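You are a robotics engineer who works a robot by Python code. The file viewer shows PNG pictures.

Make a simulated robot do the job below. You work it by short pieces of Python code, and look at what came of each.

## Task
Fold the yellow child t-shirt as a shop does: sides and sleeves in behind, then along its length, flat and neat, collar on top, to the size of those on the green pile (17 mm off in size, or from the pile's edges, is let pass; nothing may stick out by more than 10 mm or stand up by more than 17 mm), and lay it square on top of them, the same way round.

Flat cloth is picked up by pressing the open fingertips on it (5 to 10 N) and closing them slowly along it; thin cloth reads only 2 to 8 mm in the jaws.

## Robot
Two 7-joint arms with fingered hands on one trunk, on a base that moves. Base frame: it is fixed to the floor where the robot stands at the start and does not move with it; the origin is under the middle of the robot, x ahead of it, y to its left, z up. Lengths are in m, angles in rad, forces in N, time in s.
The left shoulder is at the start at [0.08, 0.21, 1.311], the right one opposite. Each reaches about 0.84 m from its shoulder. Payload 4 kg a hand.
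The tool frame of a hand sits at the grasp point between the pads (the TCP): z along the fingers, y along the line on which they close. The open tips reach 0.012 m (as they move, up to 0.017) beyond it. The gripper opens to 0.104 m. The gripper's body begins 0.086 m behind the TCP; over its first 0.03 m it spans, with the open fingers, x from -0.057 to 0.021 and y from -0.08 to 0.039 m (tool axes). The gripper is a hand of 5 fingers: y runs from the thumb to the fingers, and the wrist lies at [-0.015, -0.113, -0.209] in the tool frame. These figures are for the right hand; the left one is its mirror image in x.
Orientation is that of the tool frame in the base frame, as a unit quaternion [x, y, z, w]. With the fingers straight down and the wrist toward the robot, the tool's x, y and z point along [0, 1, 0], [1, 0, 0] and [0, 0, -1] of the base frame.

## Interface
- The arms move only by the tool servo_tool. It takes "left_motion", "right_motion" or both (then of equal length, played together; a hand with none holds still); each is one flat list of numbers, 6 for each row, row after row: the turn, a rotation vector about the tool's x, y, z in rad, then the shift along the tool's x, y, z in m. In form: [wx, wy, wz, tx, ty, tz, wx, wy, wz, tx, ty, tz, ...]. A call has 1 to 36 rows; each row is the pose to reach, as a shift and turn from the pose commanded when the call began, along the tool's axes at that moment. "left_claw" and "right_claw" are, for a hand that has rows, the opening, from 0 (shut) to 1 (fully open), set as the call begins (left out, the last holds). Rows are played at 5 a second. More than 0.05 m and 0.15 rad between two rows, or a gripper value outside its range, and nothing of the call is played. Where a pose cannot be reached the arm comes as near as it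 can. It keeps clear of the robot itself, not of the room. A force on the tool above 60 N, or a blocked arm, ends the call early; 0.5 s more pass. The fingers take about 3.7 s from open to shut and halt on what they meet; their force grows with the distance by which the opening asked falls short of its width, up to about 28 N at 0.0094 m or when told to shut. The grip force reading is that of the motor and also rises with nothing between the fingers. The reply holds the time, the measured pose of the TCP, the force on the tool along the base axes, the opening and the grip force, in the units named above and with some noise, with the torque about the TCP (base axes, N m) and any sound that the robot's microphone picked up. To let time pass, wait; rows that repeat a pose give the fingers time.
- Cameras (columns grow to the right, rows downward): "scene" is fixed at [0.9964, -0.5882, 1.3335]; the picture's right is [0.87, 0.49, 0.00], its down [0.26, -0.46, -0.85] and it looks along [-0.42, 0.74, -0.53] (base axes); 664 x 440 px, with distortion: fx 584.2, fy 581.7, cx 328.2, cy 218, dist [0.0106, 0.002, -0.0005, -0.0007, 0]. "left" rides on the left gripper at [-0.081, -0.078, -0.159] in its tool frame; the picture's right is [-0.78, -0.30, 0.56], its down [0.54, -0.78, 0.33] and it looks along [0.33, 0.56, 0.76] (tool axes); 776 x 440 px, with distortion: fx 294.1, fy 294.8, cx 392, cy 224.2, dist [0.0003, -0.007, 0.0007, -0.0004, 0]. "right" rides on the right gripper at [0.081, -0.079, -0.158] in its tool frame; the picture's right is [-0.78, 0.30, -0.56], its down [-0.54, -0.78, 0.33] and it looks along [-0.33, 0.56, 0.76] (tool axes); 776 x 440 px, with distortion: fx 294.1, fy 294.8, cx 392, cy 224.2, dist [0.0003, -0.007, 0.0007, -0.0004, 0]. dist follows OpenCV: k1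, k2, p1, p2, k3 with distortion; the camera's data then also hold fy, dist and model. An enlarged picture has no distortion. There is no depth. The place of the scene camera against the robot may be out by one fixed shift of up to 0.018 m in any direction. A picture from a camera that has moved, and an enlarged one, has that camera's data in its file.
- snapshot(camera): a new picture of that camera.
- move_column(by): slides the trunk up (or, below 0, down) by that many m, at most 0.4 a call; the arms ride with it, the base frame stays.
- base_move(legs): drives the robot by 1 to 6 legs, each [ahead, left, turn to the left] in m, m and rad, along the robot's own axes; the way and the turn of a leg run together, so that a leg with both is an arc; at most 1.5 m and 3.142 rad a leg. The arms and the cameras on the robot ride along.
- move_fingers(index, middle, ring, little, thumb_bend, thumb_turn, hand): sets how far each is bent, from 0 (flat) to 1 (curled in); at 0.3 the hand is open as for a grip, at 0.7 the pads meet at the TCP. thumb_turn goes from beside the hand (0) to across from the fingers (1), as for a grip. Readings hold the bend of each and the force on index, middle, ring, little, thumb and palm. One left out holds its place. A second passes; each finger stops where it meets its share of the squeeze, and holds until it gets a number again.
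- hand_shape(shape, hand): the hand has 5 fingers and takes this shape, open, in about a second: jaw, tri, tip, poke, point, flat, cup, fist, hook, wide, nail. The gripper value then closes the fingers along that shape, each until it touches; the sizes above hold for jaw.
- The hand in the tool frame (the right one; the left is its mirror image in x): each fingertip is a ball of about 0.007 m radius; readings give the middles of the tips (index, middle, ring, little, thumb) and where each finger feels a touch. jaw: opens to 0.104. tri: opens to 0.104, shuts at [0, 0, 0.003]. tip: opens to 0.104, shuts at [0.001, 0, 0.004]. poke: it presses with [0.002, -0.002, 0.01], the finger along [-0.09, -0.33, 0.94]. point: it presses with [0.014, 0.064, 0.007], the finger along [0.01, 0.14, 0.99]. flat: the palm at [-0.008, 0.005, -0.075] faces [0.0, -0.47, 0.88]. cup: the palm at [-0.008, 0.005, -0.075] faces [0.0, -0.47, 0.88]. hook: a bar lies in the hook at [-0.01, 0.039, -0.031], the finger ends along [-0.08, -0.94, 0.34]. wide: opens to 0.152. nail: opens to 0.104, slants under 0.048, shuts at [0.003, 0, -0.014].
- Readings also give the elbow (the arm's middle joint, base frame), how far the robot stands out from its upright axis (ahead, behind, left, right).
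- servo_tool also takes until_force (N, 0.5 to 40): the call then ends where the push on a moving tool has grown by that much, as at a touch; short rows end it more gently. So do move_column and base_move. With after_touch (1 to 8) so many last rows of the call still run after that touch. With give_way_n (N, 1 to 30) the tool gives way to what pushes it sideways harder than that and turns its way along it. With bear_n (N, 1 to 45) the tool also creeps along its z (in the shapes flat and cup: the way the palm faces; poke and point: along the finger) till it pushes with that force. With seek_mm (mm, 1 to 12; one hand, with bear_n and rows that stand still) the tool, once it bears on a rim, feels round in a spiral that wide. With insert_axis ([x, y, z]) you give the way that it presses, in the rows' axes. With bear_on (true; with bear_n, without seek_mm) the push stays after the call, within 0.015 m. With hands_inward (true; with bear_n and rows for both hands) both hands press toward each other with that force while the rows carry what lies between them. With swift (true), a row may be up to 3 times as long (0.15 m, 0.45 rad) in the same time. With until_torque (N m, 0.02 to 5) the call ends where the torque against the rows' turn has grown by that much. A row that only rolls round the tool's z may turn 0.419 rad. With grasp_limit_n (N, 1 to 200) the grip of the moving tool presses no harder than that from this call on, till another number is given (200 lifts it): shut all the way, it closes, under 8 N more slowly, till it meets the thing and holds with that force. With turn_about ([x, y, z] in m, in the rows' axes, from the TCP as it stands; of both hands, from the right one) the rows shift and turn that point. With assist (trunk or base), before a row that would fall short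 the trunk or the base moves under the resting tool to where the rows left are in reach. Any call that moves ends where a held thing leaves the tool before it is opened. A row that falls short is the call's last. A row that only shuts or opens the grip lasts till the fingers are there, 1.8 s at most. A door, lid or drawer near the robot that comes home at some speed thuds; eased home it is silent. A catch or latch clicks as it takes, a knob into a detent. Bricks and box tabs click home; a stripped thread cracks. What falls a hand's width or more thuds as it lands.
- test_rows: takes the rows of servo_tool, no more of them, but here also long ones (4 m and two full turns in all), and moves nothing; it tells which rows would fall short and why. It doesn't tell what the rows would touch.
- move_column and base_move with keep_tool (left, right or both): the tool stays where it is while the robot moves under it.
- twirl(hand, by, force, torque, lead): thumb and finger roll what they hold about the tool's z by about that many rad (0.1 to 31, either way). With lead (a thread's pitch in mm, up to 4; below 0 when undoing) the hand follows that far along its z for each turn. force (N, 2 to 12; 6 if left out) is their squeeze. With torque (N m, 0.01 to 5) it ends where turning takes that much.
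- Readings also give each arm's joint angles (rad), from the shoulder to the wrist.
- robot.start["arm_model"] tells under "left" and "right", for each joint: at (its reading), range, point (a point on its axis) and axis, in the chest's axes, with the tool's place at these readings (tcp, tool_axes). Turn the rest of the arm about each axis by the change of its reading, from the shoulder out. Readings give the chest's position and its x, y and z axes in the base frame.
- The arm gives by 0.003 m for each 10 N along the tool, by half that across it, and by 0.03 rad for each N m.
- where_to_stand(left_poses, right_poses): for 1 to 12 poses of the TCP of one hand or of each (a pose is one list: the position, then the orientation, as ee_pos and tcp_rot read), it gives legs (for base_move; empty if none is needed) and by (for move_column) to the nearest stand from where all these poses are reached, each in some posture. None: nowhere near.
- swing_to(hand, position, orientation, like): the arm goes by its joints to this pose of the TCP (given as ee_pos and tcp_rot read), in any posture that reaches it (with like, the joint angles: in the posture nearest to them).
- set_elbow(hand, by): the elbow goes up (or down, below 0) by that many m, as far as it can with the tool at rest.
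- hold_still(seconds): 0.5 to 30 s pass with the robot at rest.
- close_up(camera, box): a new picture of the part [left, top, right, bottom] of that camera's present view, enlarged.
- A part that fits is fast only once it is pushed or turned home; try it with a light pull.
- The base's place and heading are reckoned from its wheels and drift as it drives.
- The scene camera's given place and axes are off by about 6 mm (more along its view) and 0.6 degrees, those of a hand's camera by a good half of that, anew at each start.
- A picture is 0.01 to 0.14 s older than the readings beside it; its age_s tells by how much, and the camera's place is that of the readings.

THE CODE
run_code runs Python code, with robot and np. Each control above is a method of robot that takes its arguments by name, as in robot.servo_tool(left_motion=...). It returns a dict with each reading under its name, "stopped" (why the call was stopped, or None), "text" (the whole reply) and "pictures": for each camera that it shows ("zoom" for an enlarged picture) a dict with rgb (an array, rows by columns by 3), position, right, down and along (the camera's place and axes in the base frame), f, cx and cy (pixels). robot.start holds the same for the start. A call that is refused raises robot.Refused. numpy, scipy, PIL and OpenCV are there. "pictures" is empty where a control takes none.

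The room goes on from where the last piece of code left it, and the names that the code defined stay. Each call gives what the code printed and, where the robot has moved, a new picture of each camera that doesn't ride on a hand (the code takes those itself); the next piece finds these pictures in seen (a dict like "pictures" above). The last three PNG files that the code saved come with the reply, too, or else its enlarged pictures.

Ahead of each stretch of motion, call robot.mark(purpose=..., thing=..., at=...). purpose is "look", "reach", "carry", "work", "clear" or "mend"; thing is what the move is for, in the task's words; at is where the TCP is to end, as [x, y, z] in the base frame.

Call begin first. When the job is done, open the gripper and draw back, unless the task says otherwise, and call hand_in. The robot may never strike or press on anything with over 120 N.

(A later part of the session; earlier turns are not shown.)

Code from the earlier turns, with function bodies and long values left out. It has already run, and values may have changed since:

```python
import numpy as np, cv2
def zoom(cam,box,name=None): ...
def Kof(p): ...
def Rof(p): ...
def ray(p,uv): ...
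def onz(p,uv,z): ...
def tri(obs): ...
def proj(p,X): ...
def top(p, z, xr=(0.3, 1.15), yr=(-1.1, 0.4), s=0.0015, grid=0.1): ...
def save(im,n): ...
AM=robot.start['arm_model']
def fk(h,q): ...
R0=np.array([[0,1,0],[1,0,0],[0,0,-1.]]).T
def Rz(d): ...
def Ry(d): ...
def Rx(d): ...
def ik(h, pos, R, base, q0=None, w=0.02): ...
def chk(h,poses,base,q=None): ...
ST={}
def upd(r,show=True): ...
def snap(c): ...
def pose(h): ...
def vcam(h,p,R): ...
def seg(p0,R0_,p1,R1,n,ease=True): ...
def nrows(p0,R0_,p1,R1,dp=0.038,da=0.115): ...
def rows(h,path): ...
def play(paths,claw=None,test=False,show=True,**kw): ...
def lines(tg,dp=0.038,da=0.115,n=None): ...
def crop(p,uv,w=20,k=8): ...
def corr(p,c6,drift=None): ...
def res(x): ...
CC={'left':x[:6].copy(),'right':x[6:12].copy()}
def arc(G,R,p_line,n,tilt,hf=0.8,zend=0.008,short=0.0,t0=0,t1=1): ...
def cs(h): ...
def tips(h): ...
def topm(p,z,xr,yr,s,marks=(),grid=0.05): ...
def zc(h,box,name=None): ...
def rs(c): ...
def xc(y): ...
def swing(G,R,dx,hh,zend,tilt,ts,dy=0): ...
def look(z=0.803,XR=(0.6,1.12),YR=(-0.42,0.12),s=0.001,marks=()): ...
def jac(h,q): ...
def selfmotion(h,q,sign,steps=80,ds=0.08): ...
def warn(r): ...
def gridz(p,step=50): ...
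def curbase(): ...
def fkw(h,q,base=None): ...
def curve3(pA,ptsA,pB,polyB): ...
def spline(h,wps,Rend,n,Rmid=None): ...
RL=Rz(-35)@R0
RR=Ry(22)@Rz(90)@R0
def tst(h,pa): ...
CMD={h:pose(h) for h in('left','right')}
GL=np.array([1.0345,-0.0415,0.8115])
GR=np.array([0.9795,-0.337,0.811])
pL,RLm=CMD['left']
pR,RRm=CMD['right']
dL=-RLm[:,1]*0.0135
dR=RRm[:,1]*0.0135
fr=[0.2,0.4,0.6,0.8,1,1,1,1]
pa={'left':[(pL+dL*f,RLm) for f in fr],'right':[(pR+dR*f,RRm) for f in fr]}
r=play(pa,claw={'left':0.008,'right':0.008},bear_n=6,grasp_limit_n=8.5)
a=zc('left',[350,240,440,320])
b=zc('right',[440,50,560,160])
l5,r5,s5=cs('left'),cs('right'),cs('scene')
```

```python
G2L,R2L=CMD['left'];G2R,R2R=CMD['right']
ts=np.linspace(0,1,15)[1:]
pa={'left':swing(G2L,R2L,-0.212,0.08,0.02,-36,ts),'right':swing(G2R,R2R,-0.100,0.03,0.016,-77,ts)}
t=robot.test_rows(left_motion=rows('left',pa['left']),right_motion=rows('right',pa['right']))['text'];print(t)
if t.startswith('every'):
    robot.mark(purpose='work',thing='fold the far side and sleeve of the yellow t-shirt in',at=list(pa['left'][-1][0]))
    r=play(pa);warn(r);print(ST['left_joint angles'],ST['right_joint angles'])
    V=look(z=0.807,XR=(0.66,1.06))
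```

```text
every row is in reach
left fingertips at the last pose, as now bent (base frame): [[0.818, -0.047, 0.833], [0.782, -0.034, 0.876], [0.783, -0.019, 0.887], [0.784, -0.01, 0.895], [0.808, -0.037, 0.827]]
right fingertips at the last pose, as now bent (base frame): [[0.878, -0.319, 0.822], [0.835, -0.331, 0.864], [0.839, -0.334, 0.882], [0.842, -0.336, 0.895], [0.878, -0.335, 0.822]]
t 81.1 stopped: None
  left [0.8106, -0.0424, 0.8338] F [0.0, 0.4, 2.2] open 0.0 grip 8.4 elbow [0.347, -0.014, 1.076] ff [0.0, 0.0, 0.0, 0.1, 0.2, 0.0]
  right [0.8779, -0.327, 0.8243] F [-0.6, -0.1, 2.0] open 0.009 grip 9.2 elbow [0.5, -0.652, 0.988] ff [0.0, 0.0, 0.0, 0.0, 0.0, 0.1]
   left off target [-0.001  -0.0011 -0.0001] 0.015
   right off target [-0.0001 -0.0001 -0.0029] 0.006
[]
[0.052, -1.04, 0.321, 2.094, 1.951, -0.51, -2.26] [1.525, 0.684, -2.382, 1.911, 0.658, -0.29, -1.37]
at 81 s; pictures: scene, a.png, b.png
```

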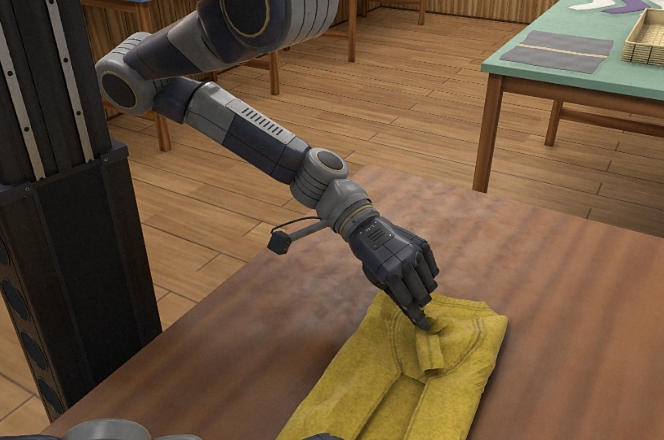

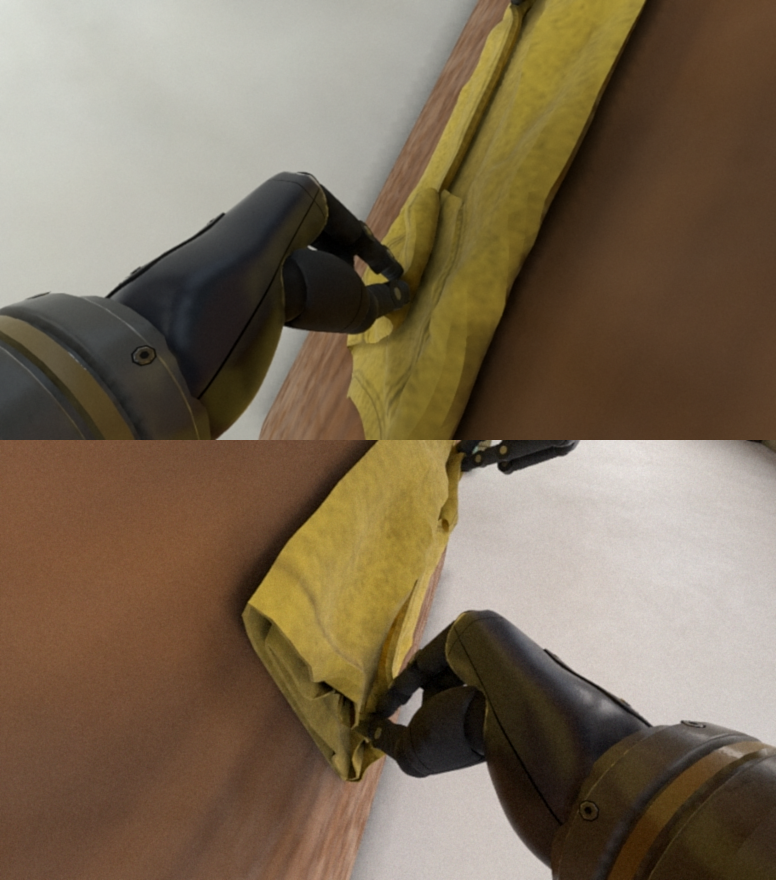

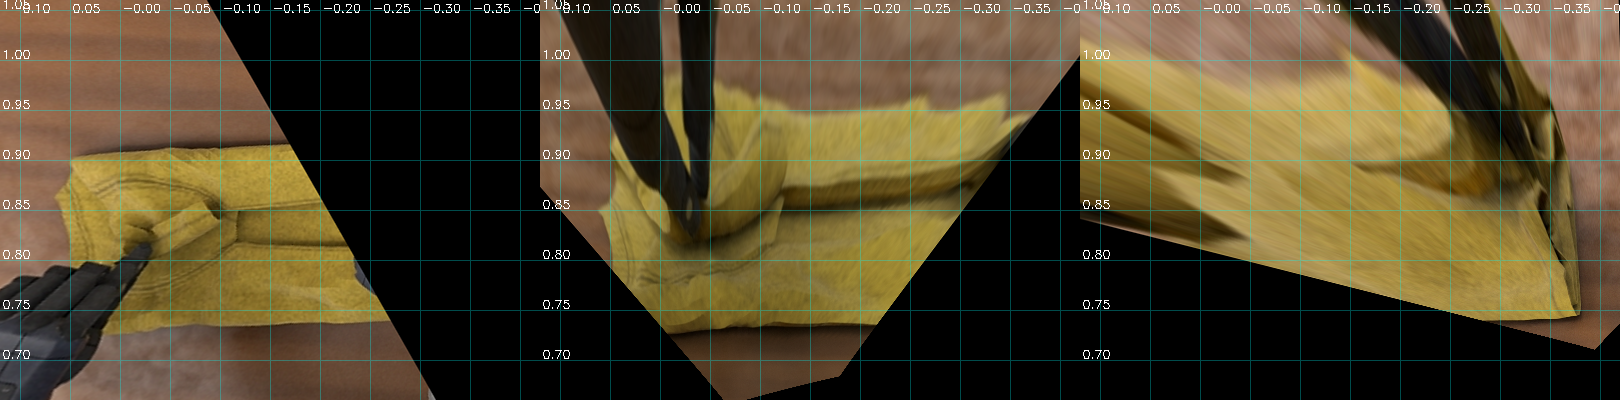

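```python
b=zc('right',[230,150,450,360]);a=zc('left',[440,0,600,100])
save(np.vstack([gridz(b),gridz(a)]),'a.png')
sz=corr(zoom('scene',[350,270,530,400]),CC['scene']);save(gridz(sz),'b.png')
```

```text
at 81 s; pictures: a.png, b.png
```

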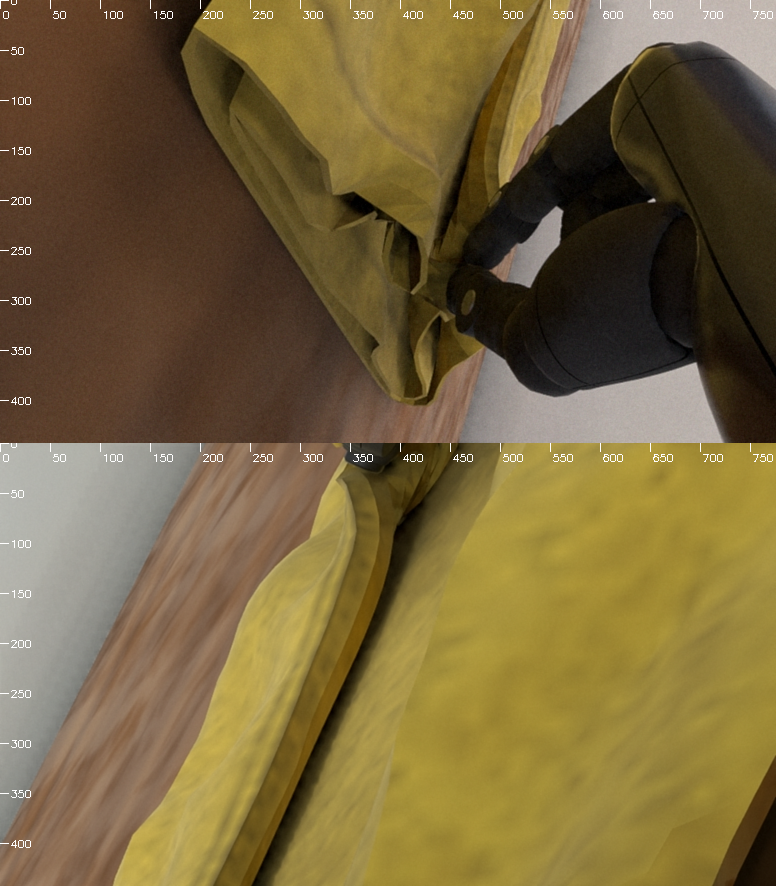

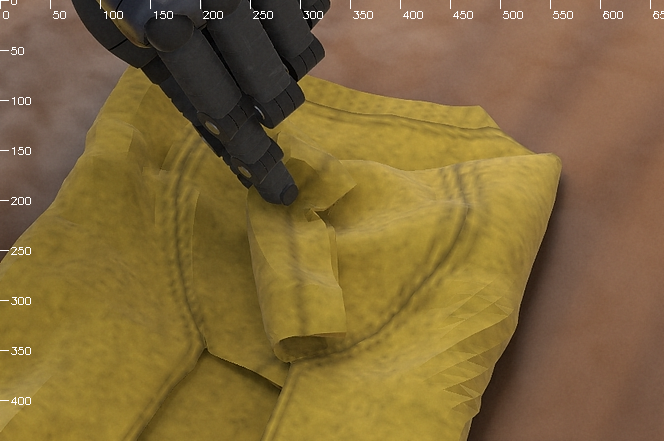

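```python
def ony(p,uv,y):
    o,v=ray(p,uv); return o+v*(y-o[1])/v[1]
print(b['position'])
for uv in[(415,403),(395,398),(432,385),(182,52),(210,125)]: print(uv,ony(b,uv,-0.369),ony(b,uv,-0.374),onz(b,uv,0.804))
```

```text
[ 0.7023 -0.4152  0.8498]
(415, 403) [ 0.8921 -0.369   0.8145] [ 0.8716 -0.374   0.8183] [ 0.9488 -0.3552  0.804 ]
(395, 398) [ 0.8933 -0.369   0.8081] [ 0.8726 -0.374   0.8126] [ 0.912  -0.3645  0.804 ]
(432, 385) [ 0.8693 -0.369   0.8215] [ 0.8512 -0.374   0.8245] [ 0.9722 -0.3405  0.804 ]
(182, 52) [ 0.758  -0.369   0.7955] [ 0.7519 -0.374   0.8014] [ 0.7492 -0.3762  0.804 ]
(210, 125) [ 0.773  -0.369   0.7936] [ 0.7654 -0.374   0.7997] [ 0.7599 -0.3776  0.804 ]
at 81 s; pictures: none, as the robot has not moved
```

```python
robot.mark(purpose='clear',thing='far side of the yellow t-shirt',at=[0.81,-0.03,0.89])
pL,RLm=CMD['left'];pR,RRm=CMD['right']
pa={'left':[(pL,RLm),(pL+[-0.002,0,0.003],RLm)]+spline('left',[(0.802,-0.038,0.857),(0.805,-0.03,0.89)],Ry(-22)@Rz(-35)@R0,5),
    'right':[(pR,RRm),(pR+[-0.002,0,0.003],RRm)]+spline('right',[(0.865,-0.328,0.848),(0.85,-0.33,0.885)],Ry(-25)@Rz(85)@R0,5)}
for h in pa: print(tst(h,pa[h]))
r=play(pa,claw={'left':0.3,'right':0.3});warn(r)
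V=look(z=0.807,XR=(0.66,1.06))
sz=corr(zoom('scene',[350,270,530,400]),CC['scene']);save(gridz(sz),'c.png')
```

```text
every row is in reach
every row is in reach
t 83.8 stopped: None
  left [0.8055, -0.0294, 0.8902] F [-0.7, 0.1, -0.2] open 0.03 grip 0.0 elbow [0.351, 0.009, 1.077] ff [0.0, 0.0, 0.0, 0.1, 0.0, 0.0]
  right [0.8498, -0.3297, 0.8848] F [0.2, 0.6, -0.2] open 0.0308 grip 0.1 elbow [0.546, -0.6099, 0.955] ff [0.0, 0.1, 0.0, 0.0, 0.0, 0.0]
   left off target [0.0005 0.0006 0.0002] 0.008
   right off target [-0.0002  0.0003 -0.0002] 0.007
[]
at 84 s; pictures: scene, a.png, b.png, c.png
```

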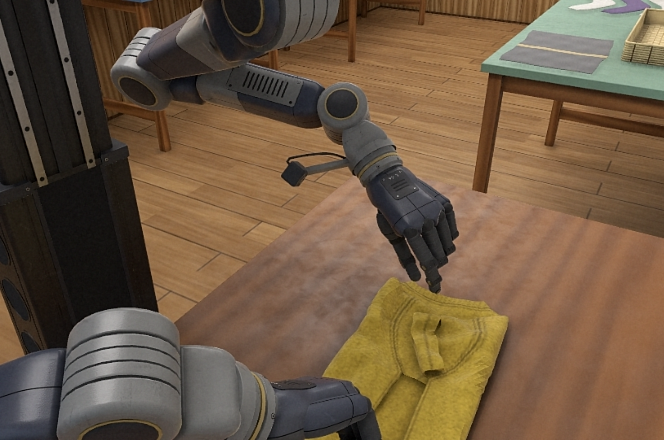

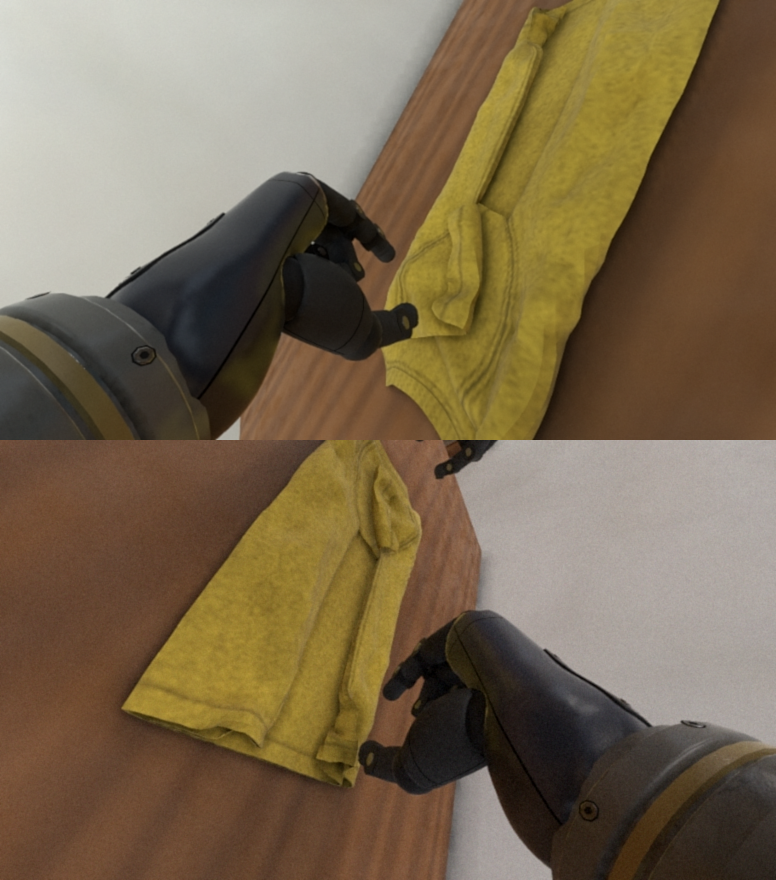

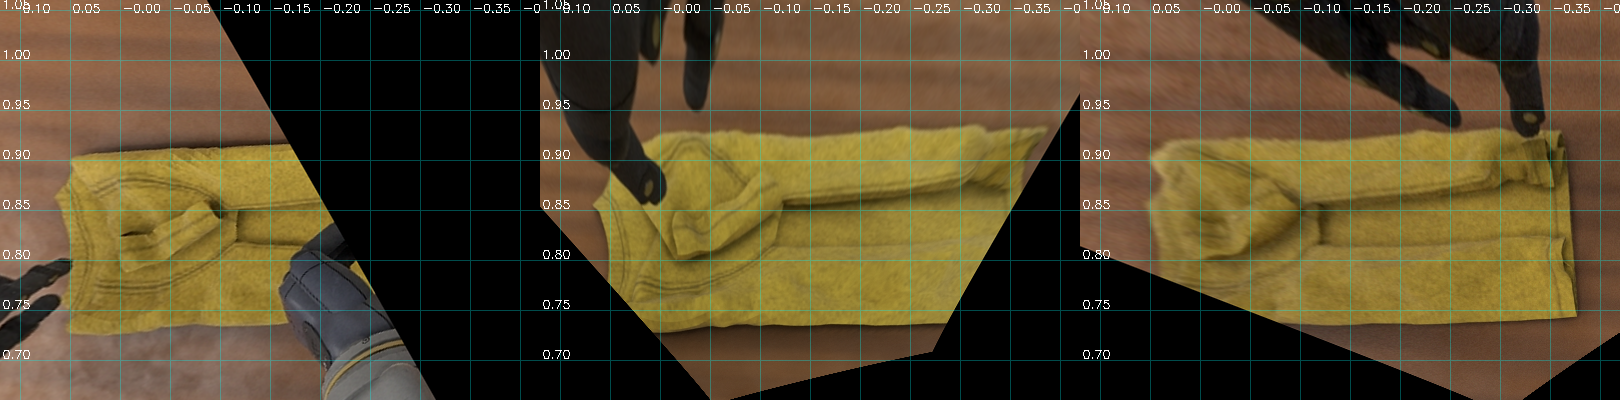

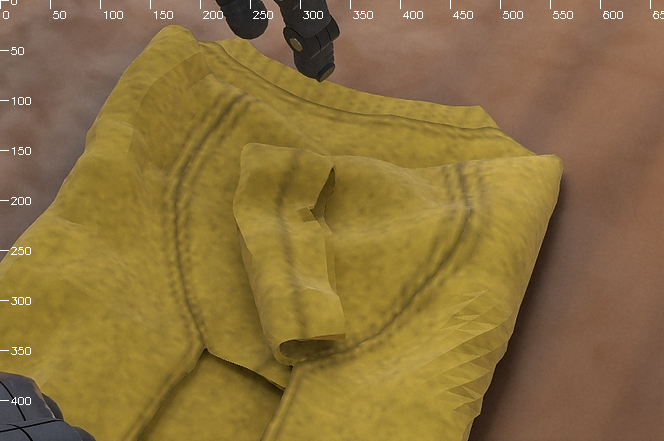

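```python
b=zc('right',[300,240,400,360]);a=zc('left',[490,0,590,80]);c=zc('left',[400,190,520,350]);d=zc('right',[350,10,440,130])
save(np.vstack([np.hstack([gridz(b),gridz(a)]),np.hstack([gridz(c),gridz(d)])]),'a.png')
```

```text
at 84 s; pictures: a.png
```

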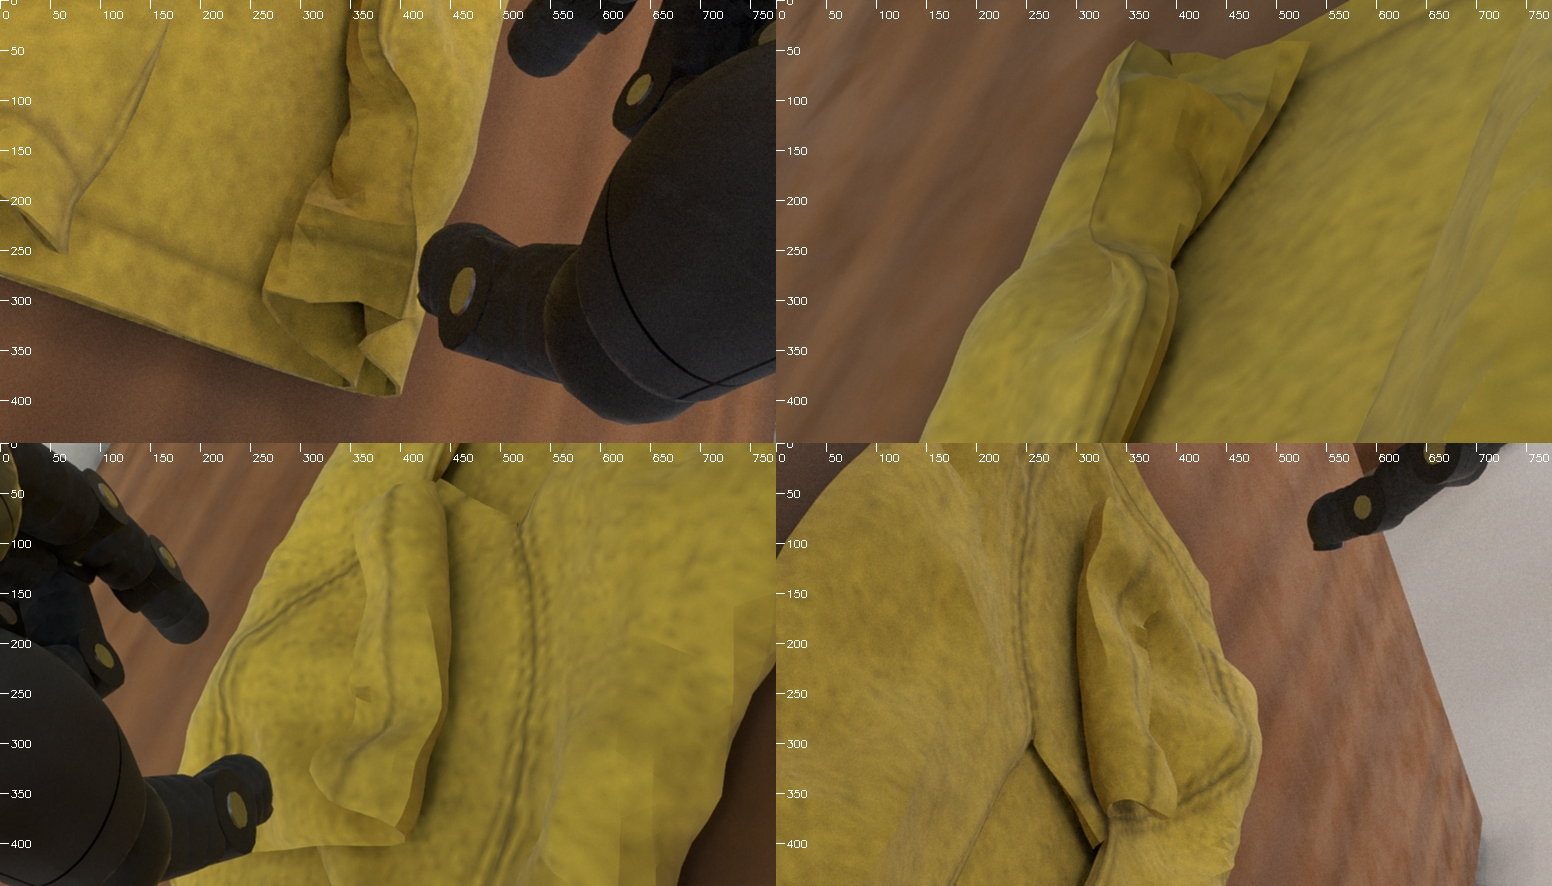

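```python
print('z-crease hem',tri([(b,(263,292)),(a,(532,42))]))
print('fold hem',tri([(b,(400,395)),(a,(360,42))]))
curve3(b,[(406,318),(412,270),(415,210),(416,150),(416,100),(400,70),(385,50),(385,10)],a,[(350,76),(342,100),(335,150),(320,200),(314,240),(345,255),(368,280),(350,350),(320,430)])
print('cuff top',tri([(sz,(333,168)),(c,(312,322))]),tri([(sz,(333,168)),(d,(372,182))]))
print('cuff low',tri([(sz,(345,335)),(d,(398,370))]))
print('crease top',tri([(sz,(243,148)),(c,(405,395)),(d,(330,58))]))
print('crease low',tri([(sz,(280,345)),(d,(333,360))]))
print('mid',tri([(sz,(303,208)),(d,(372,228))]),tri([(sz,(303,208)),(c,(357,245))]))
print('near armpit',tri([(sz,(207,349)),(c,(520,82)),(d,(256,297))]))
print('far shoulder corner',tri([(sz,(558,155)),(V['left'],(384,341))]))
```

```text
z-crease hem (array([ 0.8739, -0.3548,  0.8071]), [0.0007, 0.0007])
fold hem (array([ 0.9111, -0.3646,  0.82  ]), [0.0023, 0.0023])
(406, 318) [350.  76.] (array([ 0.9033, -0.3494,  0.8226]), [0.0017, 0.0017])
(412, 270) [350.  76.] (array([ 0.8954, -0.3407,  0.8273]), [0.0014, 0.0014])
(415, 210) [350.  76.] (array([ 0.8856, -0.3303,  0.8327]), [0.0005, 0.0005])
(416, 150) [339. 123.] (array([ 0.8812, -0.3177,  0.8322]), [0.0, 0.0])
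(416, 100) [318. 213.] (array([ 0.8828, -0.3038,  0.8259]), [0.0, 0.0])
(400, 70) [335. 250.] (array([ 0.8787, -0.2975,  0.8214]), [0.0, 0.0])
(385, 50) [355. 265.] (array([ 0.8742, -0.2944,  0.8189]), [0.0, 0.0])
(385, 10) [362. 274.] (array([ 0.8673, -0.2874,  0.8216]), [0.0001, 0.0001])
cuff top (array([ 0.8302, -0.0195,  0.8226]), [0.0004, 0.0004]) (array([ 0.8325, -0.0201,  0.8166]), [0.006, 0.006])
cuff low (array([ 0.8651, -0.1011,  0.8257]), [0.0009, 0.0009])
crease top (array([ 0.794 , -0.0185,  0.8166]), [0.0009, 0.0016, 0.0022])
crease low (array([ 0.8464, -0.1118,  0.8165]), [0.0021, 0.0021])
mid (array([ 0.8332, -0.0566,  0.8259]), [0.0055, 0.0055]) (array([ 0.8283, -0.0463,  0.8225]), [0.0004, 0.0004])
near armpit (array([ 0.819 , -0.1129,  0.8035]), [0.0009, 0.0012, 0.0004])
far shoulder corner (array([0.8996, 0.0485, 0.8032]), [0.0046, 0.0046])
at 84 s; pictures: none, as the robot has not moved
```

```python
from scipy.ndimage import gaussian_filter, median_filter
def warp(p,z,xr,yr,s,off=(0,0)):
    xs=np.arange(xr[1],xr[0],-s); ys=np.arange(yr[1],yr[0],-s)
    Y,X=np.meshgrid(ys,xs); pts=np.stack([X+off[0],Y+off[1],np.zeros_like(X)+z],-1)
    uv=proj(p,pts).reshape(len(xs),len(ys),2).astype(np.float32)
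    if 'g' not in p:
        rgb=p['rgb'].astype(np.float32); p['g']=np.log(rgb[...,0]+rgb[...,1]+10)
        p['m']=(((rgb[...,1]>0.68*rgb[...,0])&(rgb[...,2]<0.62*rgb[...,1]))|((rgb[...,0]>1.2*rgb[...,1])&(rgb[...,0]>50))).astype(np.float32)
    return cv2.remap(p['g'],uv[...,0],uv[...,1],cv2.INTER_LINEAR,borderMode=cv2.BORDER_REPLICATE),cv2.remap(p['m'],uv[...,0],uv[...,1],cv2.INTER_NEAREST)
def G(a,sg): return cv2.GaussianBlur(a,(0,0),sg)
def bp(a,s):
    a=G(a,0.0006/s)-G(a,0.003/s); return a/np.sqrt(G(a*a,0.005/s)+1e-5)
def sweep(pA,pB,xr,yr,zs,s=0.0006,off=(0,0),win=0.005):
    C=[]
    for z in zs:
        A,mA=warp(pA,z,xr,yr,s);B,mB=warp(pB,z,xr,yr,s,off)
        A=bp(A,s);B=bp(B,s);m=mA*mB
        C.append(G(A*B*m,win/s)/np.sqrt(G(A*A,win/s)*G(B*B,win/s)+1e-6))
    return np.array(C)
def showh(H,Q,xr,yr,s,lo=0.80,hi=0.84,thr=0.35,step=0.02):
    im=cv2.applyColorMap(np.clip((H-lo)/(hi-lo)*255,0,255).astype(np.uint8),cv2.COLORMAP_TURBO)[...,::-1].copy(); im[Q<thr]=0
    for x in np.arange(np.ceil(xr[0]/step)*step,xr[1],step):
        for y in np.arange(np.ceil(yr[0]/step)*step,yr[1],step):
            i,j=int((xr[1]-x)/s),int((yr[1]-y)/s)
            if i<H.shape[0] and j<H.shape[1] and Q[i,j]>=thr: cv2.putText(im,f'{(H[i,j]-0.8)*1000:.0f}',(j-7,i+4),0,0.38,(255,255,255),1)
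        cv2.putText(im,f'{x:.2f}',(0,int((xr[1]-x)/s)+4),0,0.33,(255,255,0),1)
    for y in np.arange(np.ceil(yr[0]/step/2)*step*2,yr[1],step*2): cv2.putText(im,f'{y:.2f}',(int((yr[1]-y)/s)-14,10),0,0.33,(255,255,0),1)
    return im
def stereo(pA,pB,xr,yr,zs,s=0.0006,search=True):
    cen=np.array([np.mean(xr),np.mean(yr),np.mean(zs)])
    e=lambda p:(cen-p['position'])[:2]/(cen-p['position'])[2]
    dv=e(pA)-e(pB); n=np.array([-dv[1],dv[0]])/np.linalg.norm(dv)
    best=(0,0)
    if search:
        sc=[]
        for o in np.arange(-0.005,0.0051,0.001):
            C=sweep(pA,pB,xr,yr,zs[::1],0.001,n*o); sc.append((np.mean(np.maximum(C.max(0),0)**3),o))
        best=max(sc); print('offset',best[1],np.round([k[0] for k in sc],3),'dv',np.linalg.norm(dv))
    C=sweep(pA,pB,xr,yr,zs,s,n*best[1]); return zs[C.argmax(0)],C.max(0),C
xr,yr=(0.71,0.93),(-0.17,0.08); zs=np.arange(0.796,0.84,0.001)
cl=zc('left',[370,170,620,439])
H,Q,C=stereo(sz,cl,xr,yr,zs)
save(np.hstack([showh(H,Q,xr,yr,0.0006),top(sz,0.812,xr,yr,0.0006,0.02)]),'a.png')
```

```text
offset -0.001 [0.064 0.067 0.076 0.11  0.121 0.088 0.072 0.066 0.064 0.058 0.054] dv 1.7111703004980345
at 84 s; pictures: a.png
```

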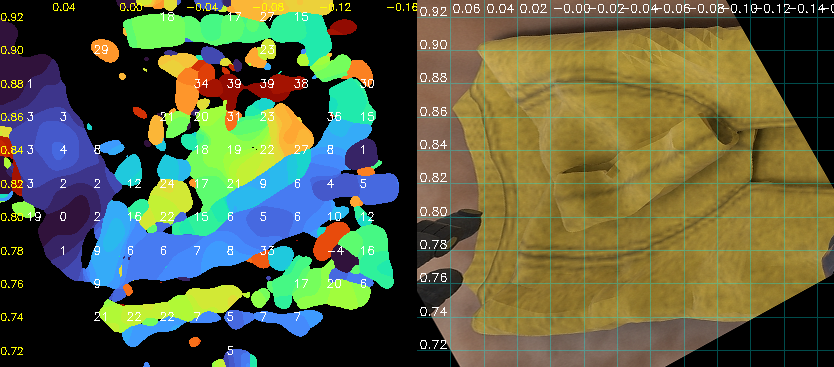

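```python
robot.mark(purpose='mend',thing='far hem corner of the yellow t-shirt',at=[0.864,-0.331,0.821])
Rb=Ry(12)@Rz(85)@R0
pa=spline('right',[(0.885,-0.329,0.875),(0.908,-0.329,0.85),(0.906,-0.329,0.834)],Rb,7)
pa+=[(np.array(p),Rb) for p in[(0.897,-0.329,0.831),(0.888,-0.3295,0.829),(0.879,-0.33,0.826),(0.871,-0.3305,0.8225),(0.864,-0.331,0.8205)]]
print(tst('right',pa))
r=play({'right':pa},claw={'right':0.16});warn(r)
b=zc('right',[280,200,480,400]);a=zc('left',[490,0,590,80])
save(np.vstack([gridz(b),gridz(a)]),'a.png')
```

```text
every row is in reach
t 86.6 stopped: None
  left [0.8056, -0.0297, 0.8901] F [0.0, -0.1, 1.5] open 0.03 grip 0.0 elbow [0.351, 0.009, 1.077] ff [0.0, 0.1, 0.0, 0.0, 0.1, 0.1]
  right [0.8651, -0.3309, 0.8213] F [2.5, 0.9, -0.1] open 0.0144 grip 0.0 elbow [0.659, -0.6, 0.978] ff [0.1, 0.0, 0.0, 0.0, 0.0, 0.0]
   right off target [0.0011 0.0001 0.0008] 0.005
[]
at 87 s; pictures: scene, a.png
```

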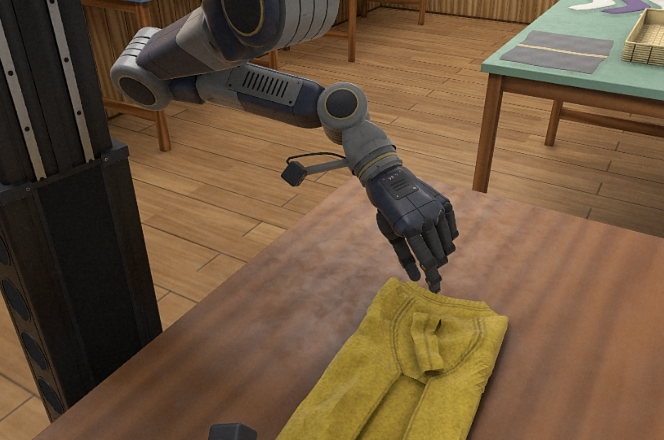

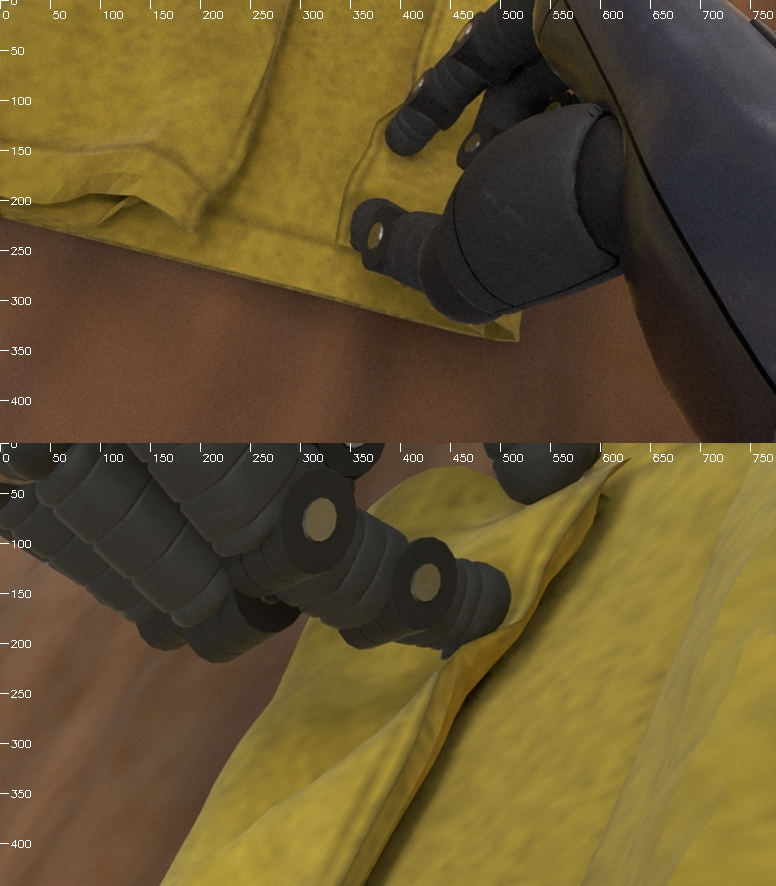

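```python
robot.mark(purpose='clear',thing='far hem corner of the yellow t-shirt',at=[0.87,-0.29,0.93])
r=play({'right':spline('right',[(0.864,-0.331,0.84),(0.866,-0.32,0.885),(0.87,-0.29,0.93)],Rz(62)@R0,6)},claw={'right':0.28});warn(r)
V=look(z=0.808,XR=(0.68,0.96),s=0.0008)
save(np.vstack([topm(V[c],0.808,(0.68,0.96),(-0.42,0.12),0.0006,grid=0.02) for c in('scene','left','right')]),'b.png')
```

```text
t 88.3 stopped: None
  left [0.8057, -0.0295, 0.8901] F [0.4, 0.3, 1.7] open 0.03 grip 0.0 elbow [0.35, 0.0089, 1.076] ff [0.0, 0.1, 0.1, 0.1, 0.0, 0.0]
  right [0.8696, -0.2898, 0.9297] F [0.0, -1.3, -0.8] open 0.0265 grip 0.3 elbow [0.673, -0.603, 0.986] ff [0.1, 0.0, 0.1, 0.0, 0.0, 0.0]
   right off target [-0.0004  0.0002 -0.0003] 0.006
[]
at 88 s; pictures: scene, a.png, b.png
```

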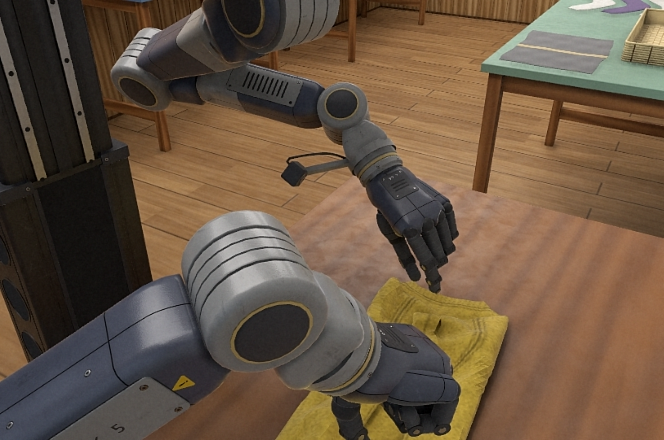

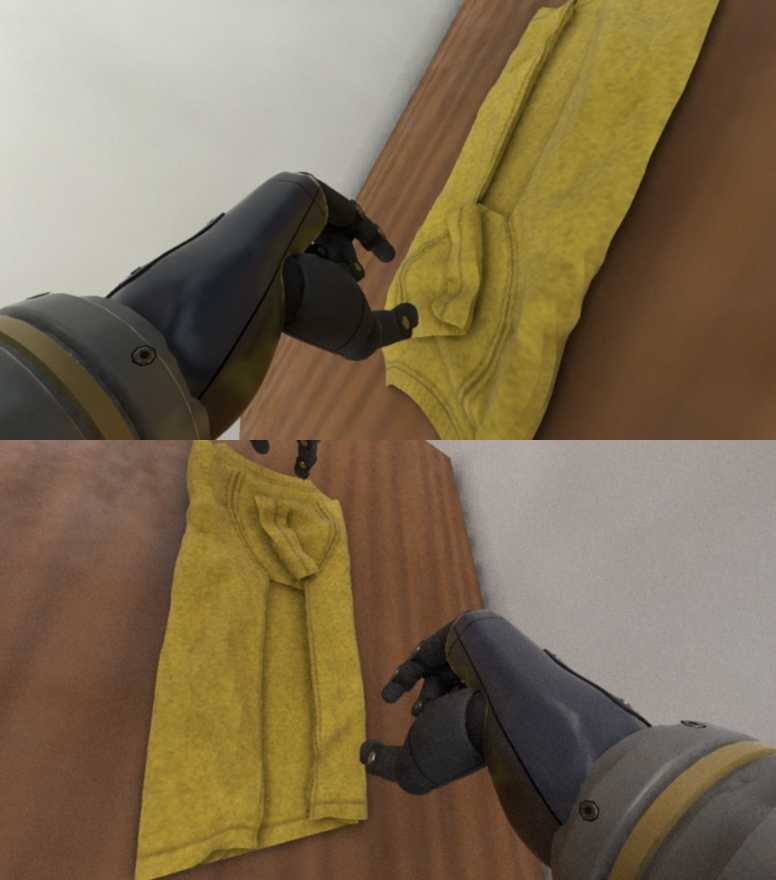

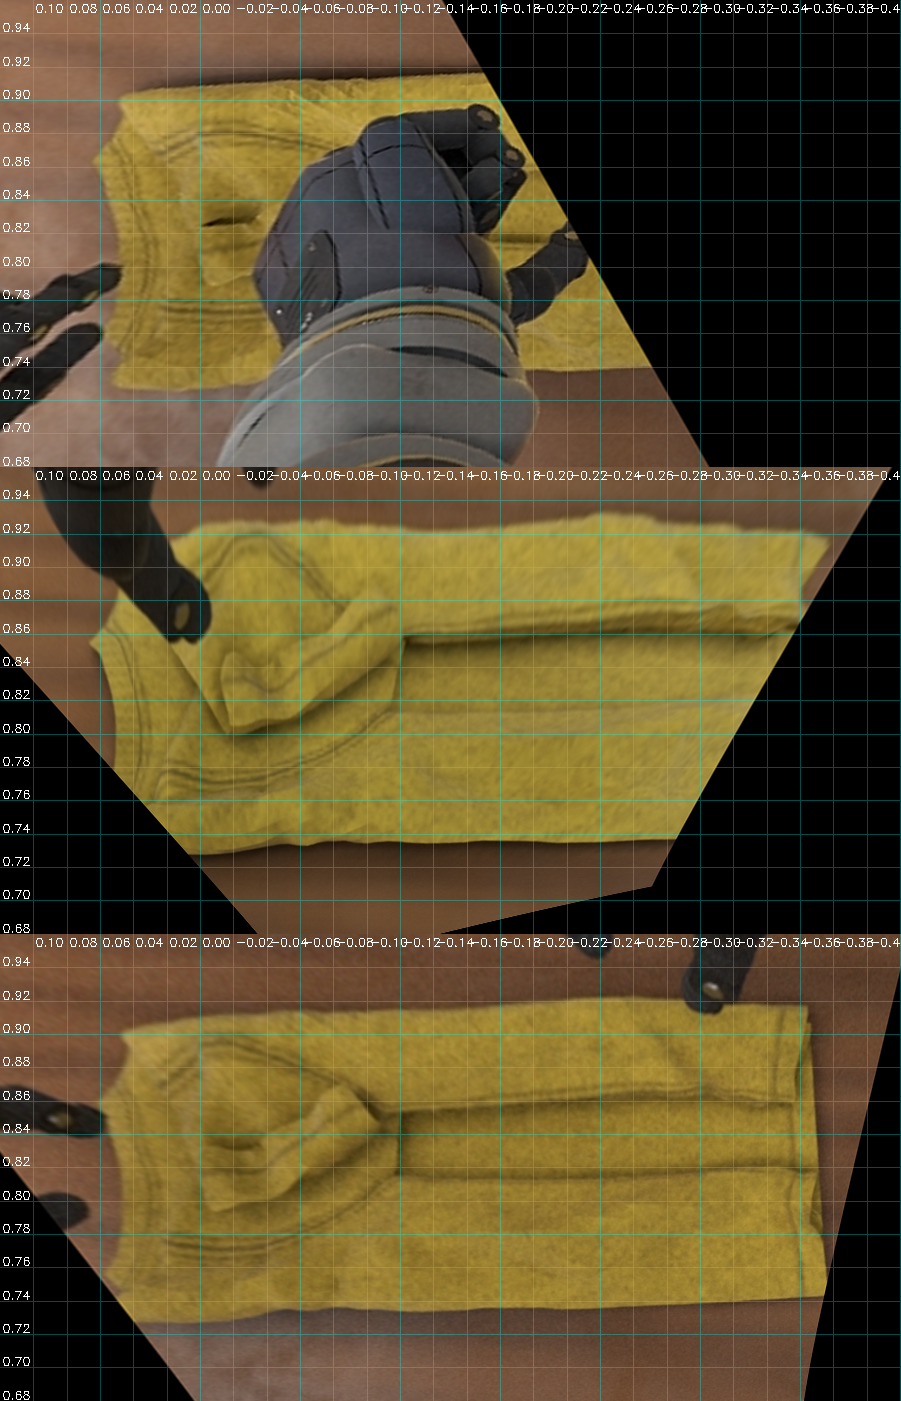

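```python
def segd(a,b,c,d):
    t=np.linspace(0,1,9)[:,None];A=a+(b-a)*t;B=c+(d-c)*t
    return np.linalg.norm(A[:,None]-B[None],axis=2).min()
def caps(h,q,base):
    p,R,pts=fkw(h,q,base); m=np.array([1 if h=='right' else -1,1,1])
    T=lambda v:p+R@(np.array(v)*m)
    return {'palm':(T((-0.017,-0.012,-0.085)),T((-0.015,-0.09,-0.18)),0.043),'fing':(T((-0.015,0.018,-0.04)),T((-0.04,0.018,-0.05)),0.028),
      'thumb':(T((0,-0.055,-0.09)),T((0,-0.02,-0.01)),0.018),'cam':(T((0.081,-0.079,-0.158)),T((0.07,-0.09,-0.175)),0.024),
      'wrist':(pts[5],pts[5],0.058),'fore':(pts[5],pts[3],0.045),'upper':(pts[3],pts[1],0.055)}
def clear(qL,qR,base):
    A,B=caps('left',qL,base),caps('right',qR,base)
    m=min((segd(a[0],a[1],b[0],b[1])-a[2]-b[2],ka,kb) for ka,a in A.items() for kb,b in B.items())
    z=min((min(a[0][2],a[1][2])-a[2]-0.802,h+k) for h,D in(('L',A),('R',B)) for k,a in D.items() if k not in('thumb',))
    return (round(m[0],3),m[1],m[2]),(round(z[0],3),z[1])
qL0=np.array([0.5,0.6,-0.8,1.6,0.3,-1.2,0.0]);qR0=np.array([0.5,0.6,-0.8,1.6,0.3,-1.2,0.0])
def marg(h,q):
    lo,hi=np.array(AM[h]['range']).T; return np.minimum(q-lo,hi-q)
def both(PL,PR,base,qa=qL0,qb=qR0,pr=True):
    qa,e1,r1_,el1=ik('left',*PL,base,qa);qb,e2,r2_,el2=ik('right',*PR,base,qb)
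    if pr: print('  errL %.3f errR %.3f'%(e1,e2),np.round(qa,1),np.round(qb,1),clear(qa,qb,base))
    return qa,qb,e1,e2
# Rx(-) leans the hand's body toward +y
print((Rx(-50)@R0)[:,2])
def PLs(y,z,t,x): return (np.array([x,y,z]),Rx(t)@Rz(-15)@R0)
def PRs(y,z,t,x): return (np.array([x,y,z]),Rx(t)@Rz(15)@R0)
for base in [(0.42,-0.05,0,1.211),(0.42,-0.15,15,1.211),(0.42,-0.22,30,1.211),(0.40,-0.1,15,1.211)]:
    print('start',base); qa,qb,_,_=both(PLs(0.037,0.815,-42,0.735),PRs(0.035,0.813,-48,0.892),base)
    both(PLs(-0.08,0.98,-10,0.74),PRs(-0.08,0.98,-10,0.897),base,qa,qb)
for base in [(0.42,-0.3,0,1.211),(0.42,-0.38,15,1.211),(0.42,-0.45,30,1.211),(0.40,-0.4,15,1.211)]:
    print('end',base); qa,qb,_,_=both(PLs(-0.25,0.98,20,0.745),PRs(-0.25,0.98,20,0.902),base)
    both(PLs(-0.36,0.835,60,0.75),PRs(-0.35,0.835,58,0.907),base,qa,qb)
```

```text
[ 0.     -0.766  -0.6428]
start (0.42, -0.05, 0, 1.211)
  errL 0.000 errR 0.000 [ 0.2 -0.5  0.1  2.   1.1 -1.1 -0.6] [-1.   0.8  0.2  0.6 -1.  -1.5  0.4] ((np.float64(0.014), 'cam', 'fore'), (np.float64(-0.001), 'Lfing'))
  errL 0.000 errR 0.000 [-1.   0.3  0.1  2.3 -0.3 -1.9  0.5] [-1.4  1.   1.2  1.8 -0.9 -1.4 -0.5] ((np.float64(-0.059), 'palm', 'fore'), (np.float64(0.06), 'Lupper'))
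start (0.42, -0.15, 15, 1.211)
  errL 0.000 errR 0.000 [-0.3 -0.2  0.5  1.7  1.1 -1.4 -0.6] [-0.8  1.1 -0.9  0.2 -0.  -1.6  0.8] ((np.float64(0.033), 'palm', 'wrist'), (np.float64(-0.001), 'Lfing'))
  errL 0.000 errR 0.000 [ 0.6  1.2 -1.6  2.3  0.7 -1.4  1.2] [ 0.4  1.6 -1.6  1.8  0.9 -1.6  1.4] ((np.float64(0.037), 'palm', 'cam'), (np.float64(0.188), 'Lfing'))
start (0.42, -0.22, 30, 1.211)
  errL 0.000 errR 0.001 [ 1.   0.2 -0.9  1.5  1.2 -1.4 -0.6] [-0.7  1.2 -0.8  0.   0.  -1.6  0.8] ((np.float64(0.032), 'palm', 'wrist'), (np.float64(-0.001), 'Lfing'))
  errL 0.000 errR 0.000 [ 0.6  1.1 -1.5  2.1  0.9 -1.3  0.8] [ 0.5  1.6 -1.7  1.8  1.  -1.6  1.6] ((np.float64(0.037), 'palm', 'cam'), (np.float64(0.188), 'Lfing'))
start (0.4, -0.1, 15, 1.211)
  errL 0.000 errR 0.000 [ 0.1 -0.2  0.   1.8  1.  -1.3 -0.6] [-0.9  0.9  0.5  0.6 -1.2 -1.5  0.5] ((np.float64(0.014), 'cam', 'fore'), (np.float64(-0.001), 'Lfing'))
  errL 0.000 errR 0.000 [ 0.3  1.2 -1.5  2.2  0.7 -1.4  1.3] [-1.3  1.2  1.3  1.9 -1.1 -1.3 -0.5] ((np.float64(-0.054), 'palm', 'fore'), (np.float64(0.188), 'Lfing'))
end (0.42, -0.3, 0, 1.211)
  errL 0.000 errR 0.000 [-1.5  0.5  0.6  2.2 -0.9 -2.  -0.2] [ 0.4  1.  -1.3  1.8  0.6 -1.3  1.1] ((np.float64(0.037), 'palm', 'cam'), (np.float64(0.079), 'Lupper'))
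  errL 0.000 errR 0.000 [-1.5  0.7  0.6  1.  -1.3 -1.8  0.3] [ 0.7  0.1 -0.6  1.4  1.3 -1.  -0.4] ((np.float64(-0.042), 'cam', 'fore'), (np.float64(0.003), 'Rfing'))
end (0.42, -0.38, 15, 1.211)
  errL 0.000 errR 0.000 [ 0.3  1.7 -1.7  2.2  1.  -1.6  1.3] [ 0.5  1.  -1.3  1.9  0.5 -1.4  1.3] ((np.float64(0.037), 'palm', 'cam'), (np.float64(0.184), 'Rfing'))
  errL 0.000 errR 0.000 [-0.8  1.4 -2.2  1.2  1.1 -1.8  1.3] [ 0.7 -0.1 -0.4  1.6  1.2 -0.9 -0.4] ((np.float64(-0.037), 'cam', 'fore'), (np.float64(0.003), 'Rfing'))
end (0.42, -0.45, 30, 1.211)
  errL 0.000 errR 0.000 [ 0.3  1.5 -1.6  2.1  0.9 -1.5  0.9] [ 0.6  1.  -1.4  1.9  0.4 -1.5  1.5] ((np.float64(0.037), 'palm', 'cam'), (np.float64(0.184), 'Rfing'))
  errL 0.000 errR 0.000 [-0.7  1.3 -2.1  1.3  0.8 -1.8  1.1] [ 1.5  1.  -2.4  1.7  1.7  0.4  0.2] ((np.float64(0.031), 'palm', 'wrist'), (np.float64(0.003), 'Rfing'))
end (0.4, -0.4, 15, 1.211)
  errL 0.000 errR 0.000 [ 0.4  1.6 -1.7  2.2  0.9 -1.6  1.2] [ 0.4  1.  -1.3  1.8  0.5 -1.4  1.2] ((np.float64(0.037), 'palm', 'cam'), (np.float64(0.184), 'Rfing'))
  errL 0.000 errR 0.000 [-0.7  1.3 -2.2  1.2  1.  -1.8  1.2] [ 0.7 -0.  -0.5  1.5  1.2 -0.8 -0.4] ((np.float64(-0.028), 'cam', 'fore'), (np.float64(0.003), 'Rfing'))
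at 88 s; pictures: none, as the robot has not moved
```

```python
def ikc(PL,PR,base,qa,qb):
    qa,e1,a1,_=ik('left',*PL,base,qa,w=0.05);qb,e2,a2,_=ik('right',*PR,base,qb,w=0.05)
    c=clear(qa,qb,base)
    return qa,qb,max(e1,e2),min(marg('left',qa).min(),marg('right',qb).min()),c[0][0]
qLo=np.array([0.9,0.7,-1.3,1.6,1.0,-1.2,0.0]);qRo=np.array([0.0,1.2,-1.3,0.8,0.5,-1.5,0.8])
def mk(y,z,t,dx,yl=-12,yr=18): return (np.array([0.735+dx,y,z]),Rx(t)@Rz(yl)@R0),(np.array([0.892+dx,y,z]),Rx(t)@Rz(yr)@R0)
up_=[mk(0.036,0.814,-35,0),mk(-0.06,0.925,-14,0.004),mk(-0.16,0.98,10,0.008)]
dn_=[mk(-0.16,0.98,10,0.008),mk(-0.27,0.925,34,0.012),mk(-0.355,0.835,55,0.015)]
for nm,ps,ys in(('up',up_,[-0.14,-0.20,-0.26]),('down',dn_,[-0.36,-0.42,-0.48,-0.54])):
  for hd in(25,40):
    for bx in(0.40,0.45):
        for by in ys:
            base=(bx,by,hd,1.211);qa,qb=qLo,qRo;o=[]
            for PL,PR in ps:
                qa,qb,e,m,c=ikc(PL,PR,base,qa,qb);o.append((round(e,3),round(m,2),float(c)))
            print(nm,base,[tuple(float(v) for v in k) for k in o])
```

```text
up (0.4, -0.14, 25, 1.211) [(0.0, 0.39, 0.034), (0.0, 0.48, 0.035), (0.0, 0.39, 0.035)]
up (0.4, -0.2, 25, 1.211) [(0.0, 0.43, 0.035), (0.0, 0.47, 0.035), (0.0, 0.46, 0.035)]
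up (0.4, -0.26, 25, 1.211) [(0.005, 0.01, 0.027), (0.0, 0.46, 0.035), (0.0, 0.52, 0.035)]
up (0.45, -0.14, 25, 1.211) [(0.0, 0.33, 0.034), (0.0, 0.32, 0.035), (0.0, 0.22, 0.015)]
up (0.45, -0.2, 25, 1.211) [(0.0, 0.37, 0.034), (0.0, 0.3, 0.034), (0.0, 0.3, 0.035)]
up (0.45, -0.26, 25, 1.211) [(0.001, 0.15, 0.034), (0.0, 0.33, 0.035), (0.0, 0.37, 0.035)]
up (0.4, -0.14, 40, 1.211) [(0.0, 0.36, 0.035), (0.0, 0.46, 0.035), (0.0, 0.05, -0.011)]
up (0.4, -0.2, 40, 1.211) [(0.0, 0.37, 0.035), (0.0, 0.44, 0.035), (0.0, 0.28, 0.029)]
up (0.4, -0.26, 40, 1.211) [(0.0, 0.4, 0.035), (0.0, 0.44, 0.035), (0.0, 0.37, 0.035)]
up (0.45, -0.14, 40, 1.211) [(0.0, 0.34, 0.034), (0.0, 0.4, 0.035), (0.0, 0.01, -0.018)]
up (0.45, -0.2, 40, 1.211) [(0.0, 0.34, 0.035), (0.0, 0.4, 0.035), (0.0, 0.12, 0.019)]
up (0.45, -0.26, 40, 1.211) [(0.0, 0.35, 0.035), (0.0, 0.4, 0.035), (0.0, 0.23, 0.035)]
down (0.4, -0.36, 25, 1.211) [(0.0, 0.43, 0.035), (0.0, 0.34, 0.011), (0.0, 0.22, -0.044)]
down (0.4, -0.42, 25, 1.211) [(0.0, 0.43, 0.035), (0.0, 0.36, 0.035), (0.0, 0.24, -0.024)]
down (0.4, -0.48, 25, 1.211) [(0.0, 0.49, 0.035), (0.0, 0.4, 0.034), (0.0, 0.24, 0.006)]
down (0.4, -0.54, 25, 1.211) [(0.0, 0.59, 0.035), (0.0, 0.45, 0.035), (0.0, 0.23, 0.034)]
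down (0.45, -0.36, 25, 1.211) [(0.0, 0.25, 0.034), (0.0, 0.31, 0.035), (0.0, 0.03, 0.035)]
down (0.45, -0.42, 25, 1.211) [(0.0, 0.26, 0.034), (0.0, 0.32, 0.034), (0.0, 0.22, -0.016)]
down (0.45, -0.48, 25, 1.211) [(0.0, 0.32, 0.034), (0.0, 0.35, 0.034), (0.0, 0.23, 0.016)]
down (0.45, -0.54, 25, 1.211) [(0.0, 0.44, 0.035), (0.0, 0.34, 0.034), (0.0, 0.22, 0.034)]
down (0.4, -0.36, 40, 1.211) [(0.0, 0.57, 0.035), (0.0, 0.25, 0.035), (0.0, 0.01, 0.035)]
down (0.4, -0.42, 40, 1.211) [(0.0, 0.56, 0.035), (0.0, 0.42, 0.035), (0.01, 0.01, 0.027)]
down (0.4, -0.48, 40, 1.211) [(0.0, 0.56, 0.035), (0.0, 0.46, 0.035), (0.0, 0.25, -0.008)]
down (0.4, -0.54, 40, 1.211) [(0.0, 0.58, 0.035), (0.0, 0.52, 0.035), (0.0, 0.52, 0.023)]
down (0.45, -0.36, 40, 1.211) [(0.0, 0.45, 0.035), (0.0, 0.25, 0.034), (0.026, 0.01, 0.026)]
down (0.45, -0.42, 40, 1.211) [(0.0, 0.47, 0.035), (0.0, 0.35, 0.035), (0.011, 0.01, 0.028)]
down (0.45, -0.48, 40, 1.211) [(0.0, 0.49, 0.035), (0.0, 0.41, 0.035), (0.001, 0.01, 0.035)]
down (0.45, -0.54, 40, 1.211) [(0.0, 0.51, 0.035), (0.0, 0.48, 0.035), (0.0, 0.45, 0.035)]
at 88 s; pictures: none, as the robot has not moved
```

```python
def leg_to(x,y,hd):
    x0,y0,h0=ST['robot x, y, heading']; th=np.radians(hd)-h0
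    a=-(h0+th/2); d=np.array([[np.cos(a),-np.sin(a)],[np.sin(a),np.cos(a)]])@np.array([x-x0,y-y0])
    d/=np.sinc(th/2/np.pi); return [float(d[0]),float(d[1]),float(th)]
robot.mark(purpose='reach',thing='shoulders of the yellow t-shirt',at=[0.735,0.036,0.814])
lg=leg_to(0.41,-0.19,30);print(lg)
r=upd(robot.base_move(legs=[lg]));print(ST['robot x, y, heading'],ST['left_joint angles'],ST['right_joint angles'])
CMD={h:pose(h) for h in('left','right')}
V=look(z=0.808,XR=(0.66,0.98),s=0.001)
```

```text
[-0.08239701420054724, 0.059872553055322505, 0.7015987755982989]
t 90.7 stopped: None
  left [0.5122, 0.1642, 0.8897] F [-1.0, -0.5, 1.7] open 0.03 grip 0.1 elbow [0.139, -0.1, 1.076] ff [0.1, 0.0, 0.1, 0.0, 0.0, 0.0]
  right [0.7293, 0.0067, 0.929] F [0.3, 0.5, 0.2] open 0.0265 grip 0.0 elbow [0.781, -0.36, 0.986] ff [0.0, 0.0, 0.0, 0.0, 0.1, 0.0]
[0.4103, -0.1882, 0.524] [-0.052, -1.049, 0.585, 2.377, 1.318, -0.707, -1.295] [0.569, 0.744, -1.251, 1.95, 0.951, -1.428, -0.197]
at 91 s; pictures: scene, a.png, b.png
```

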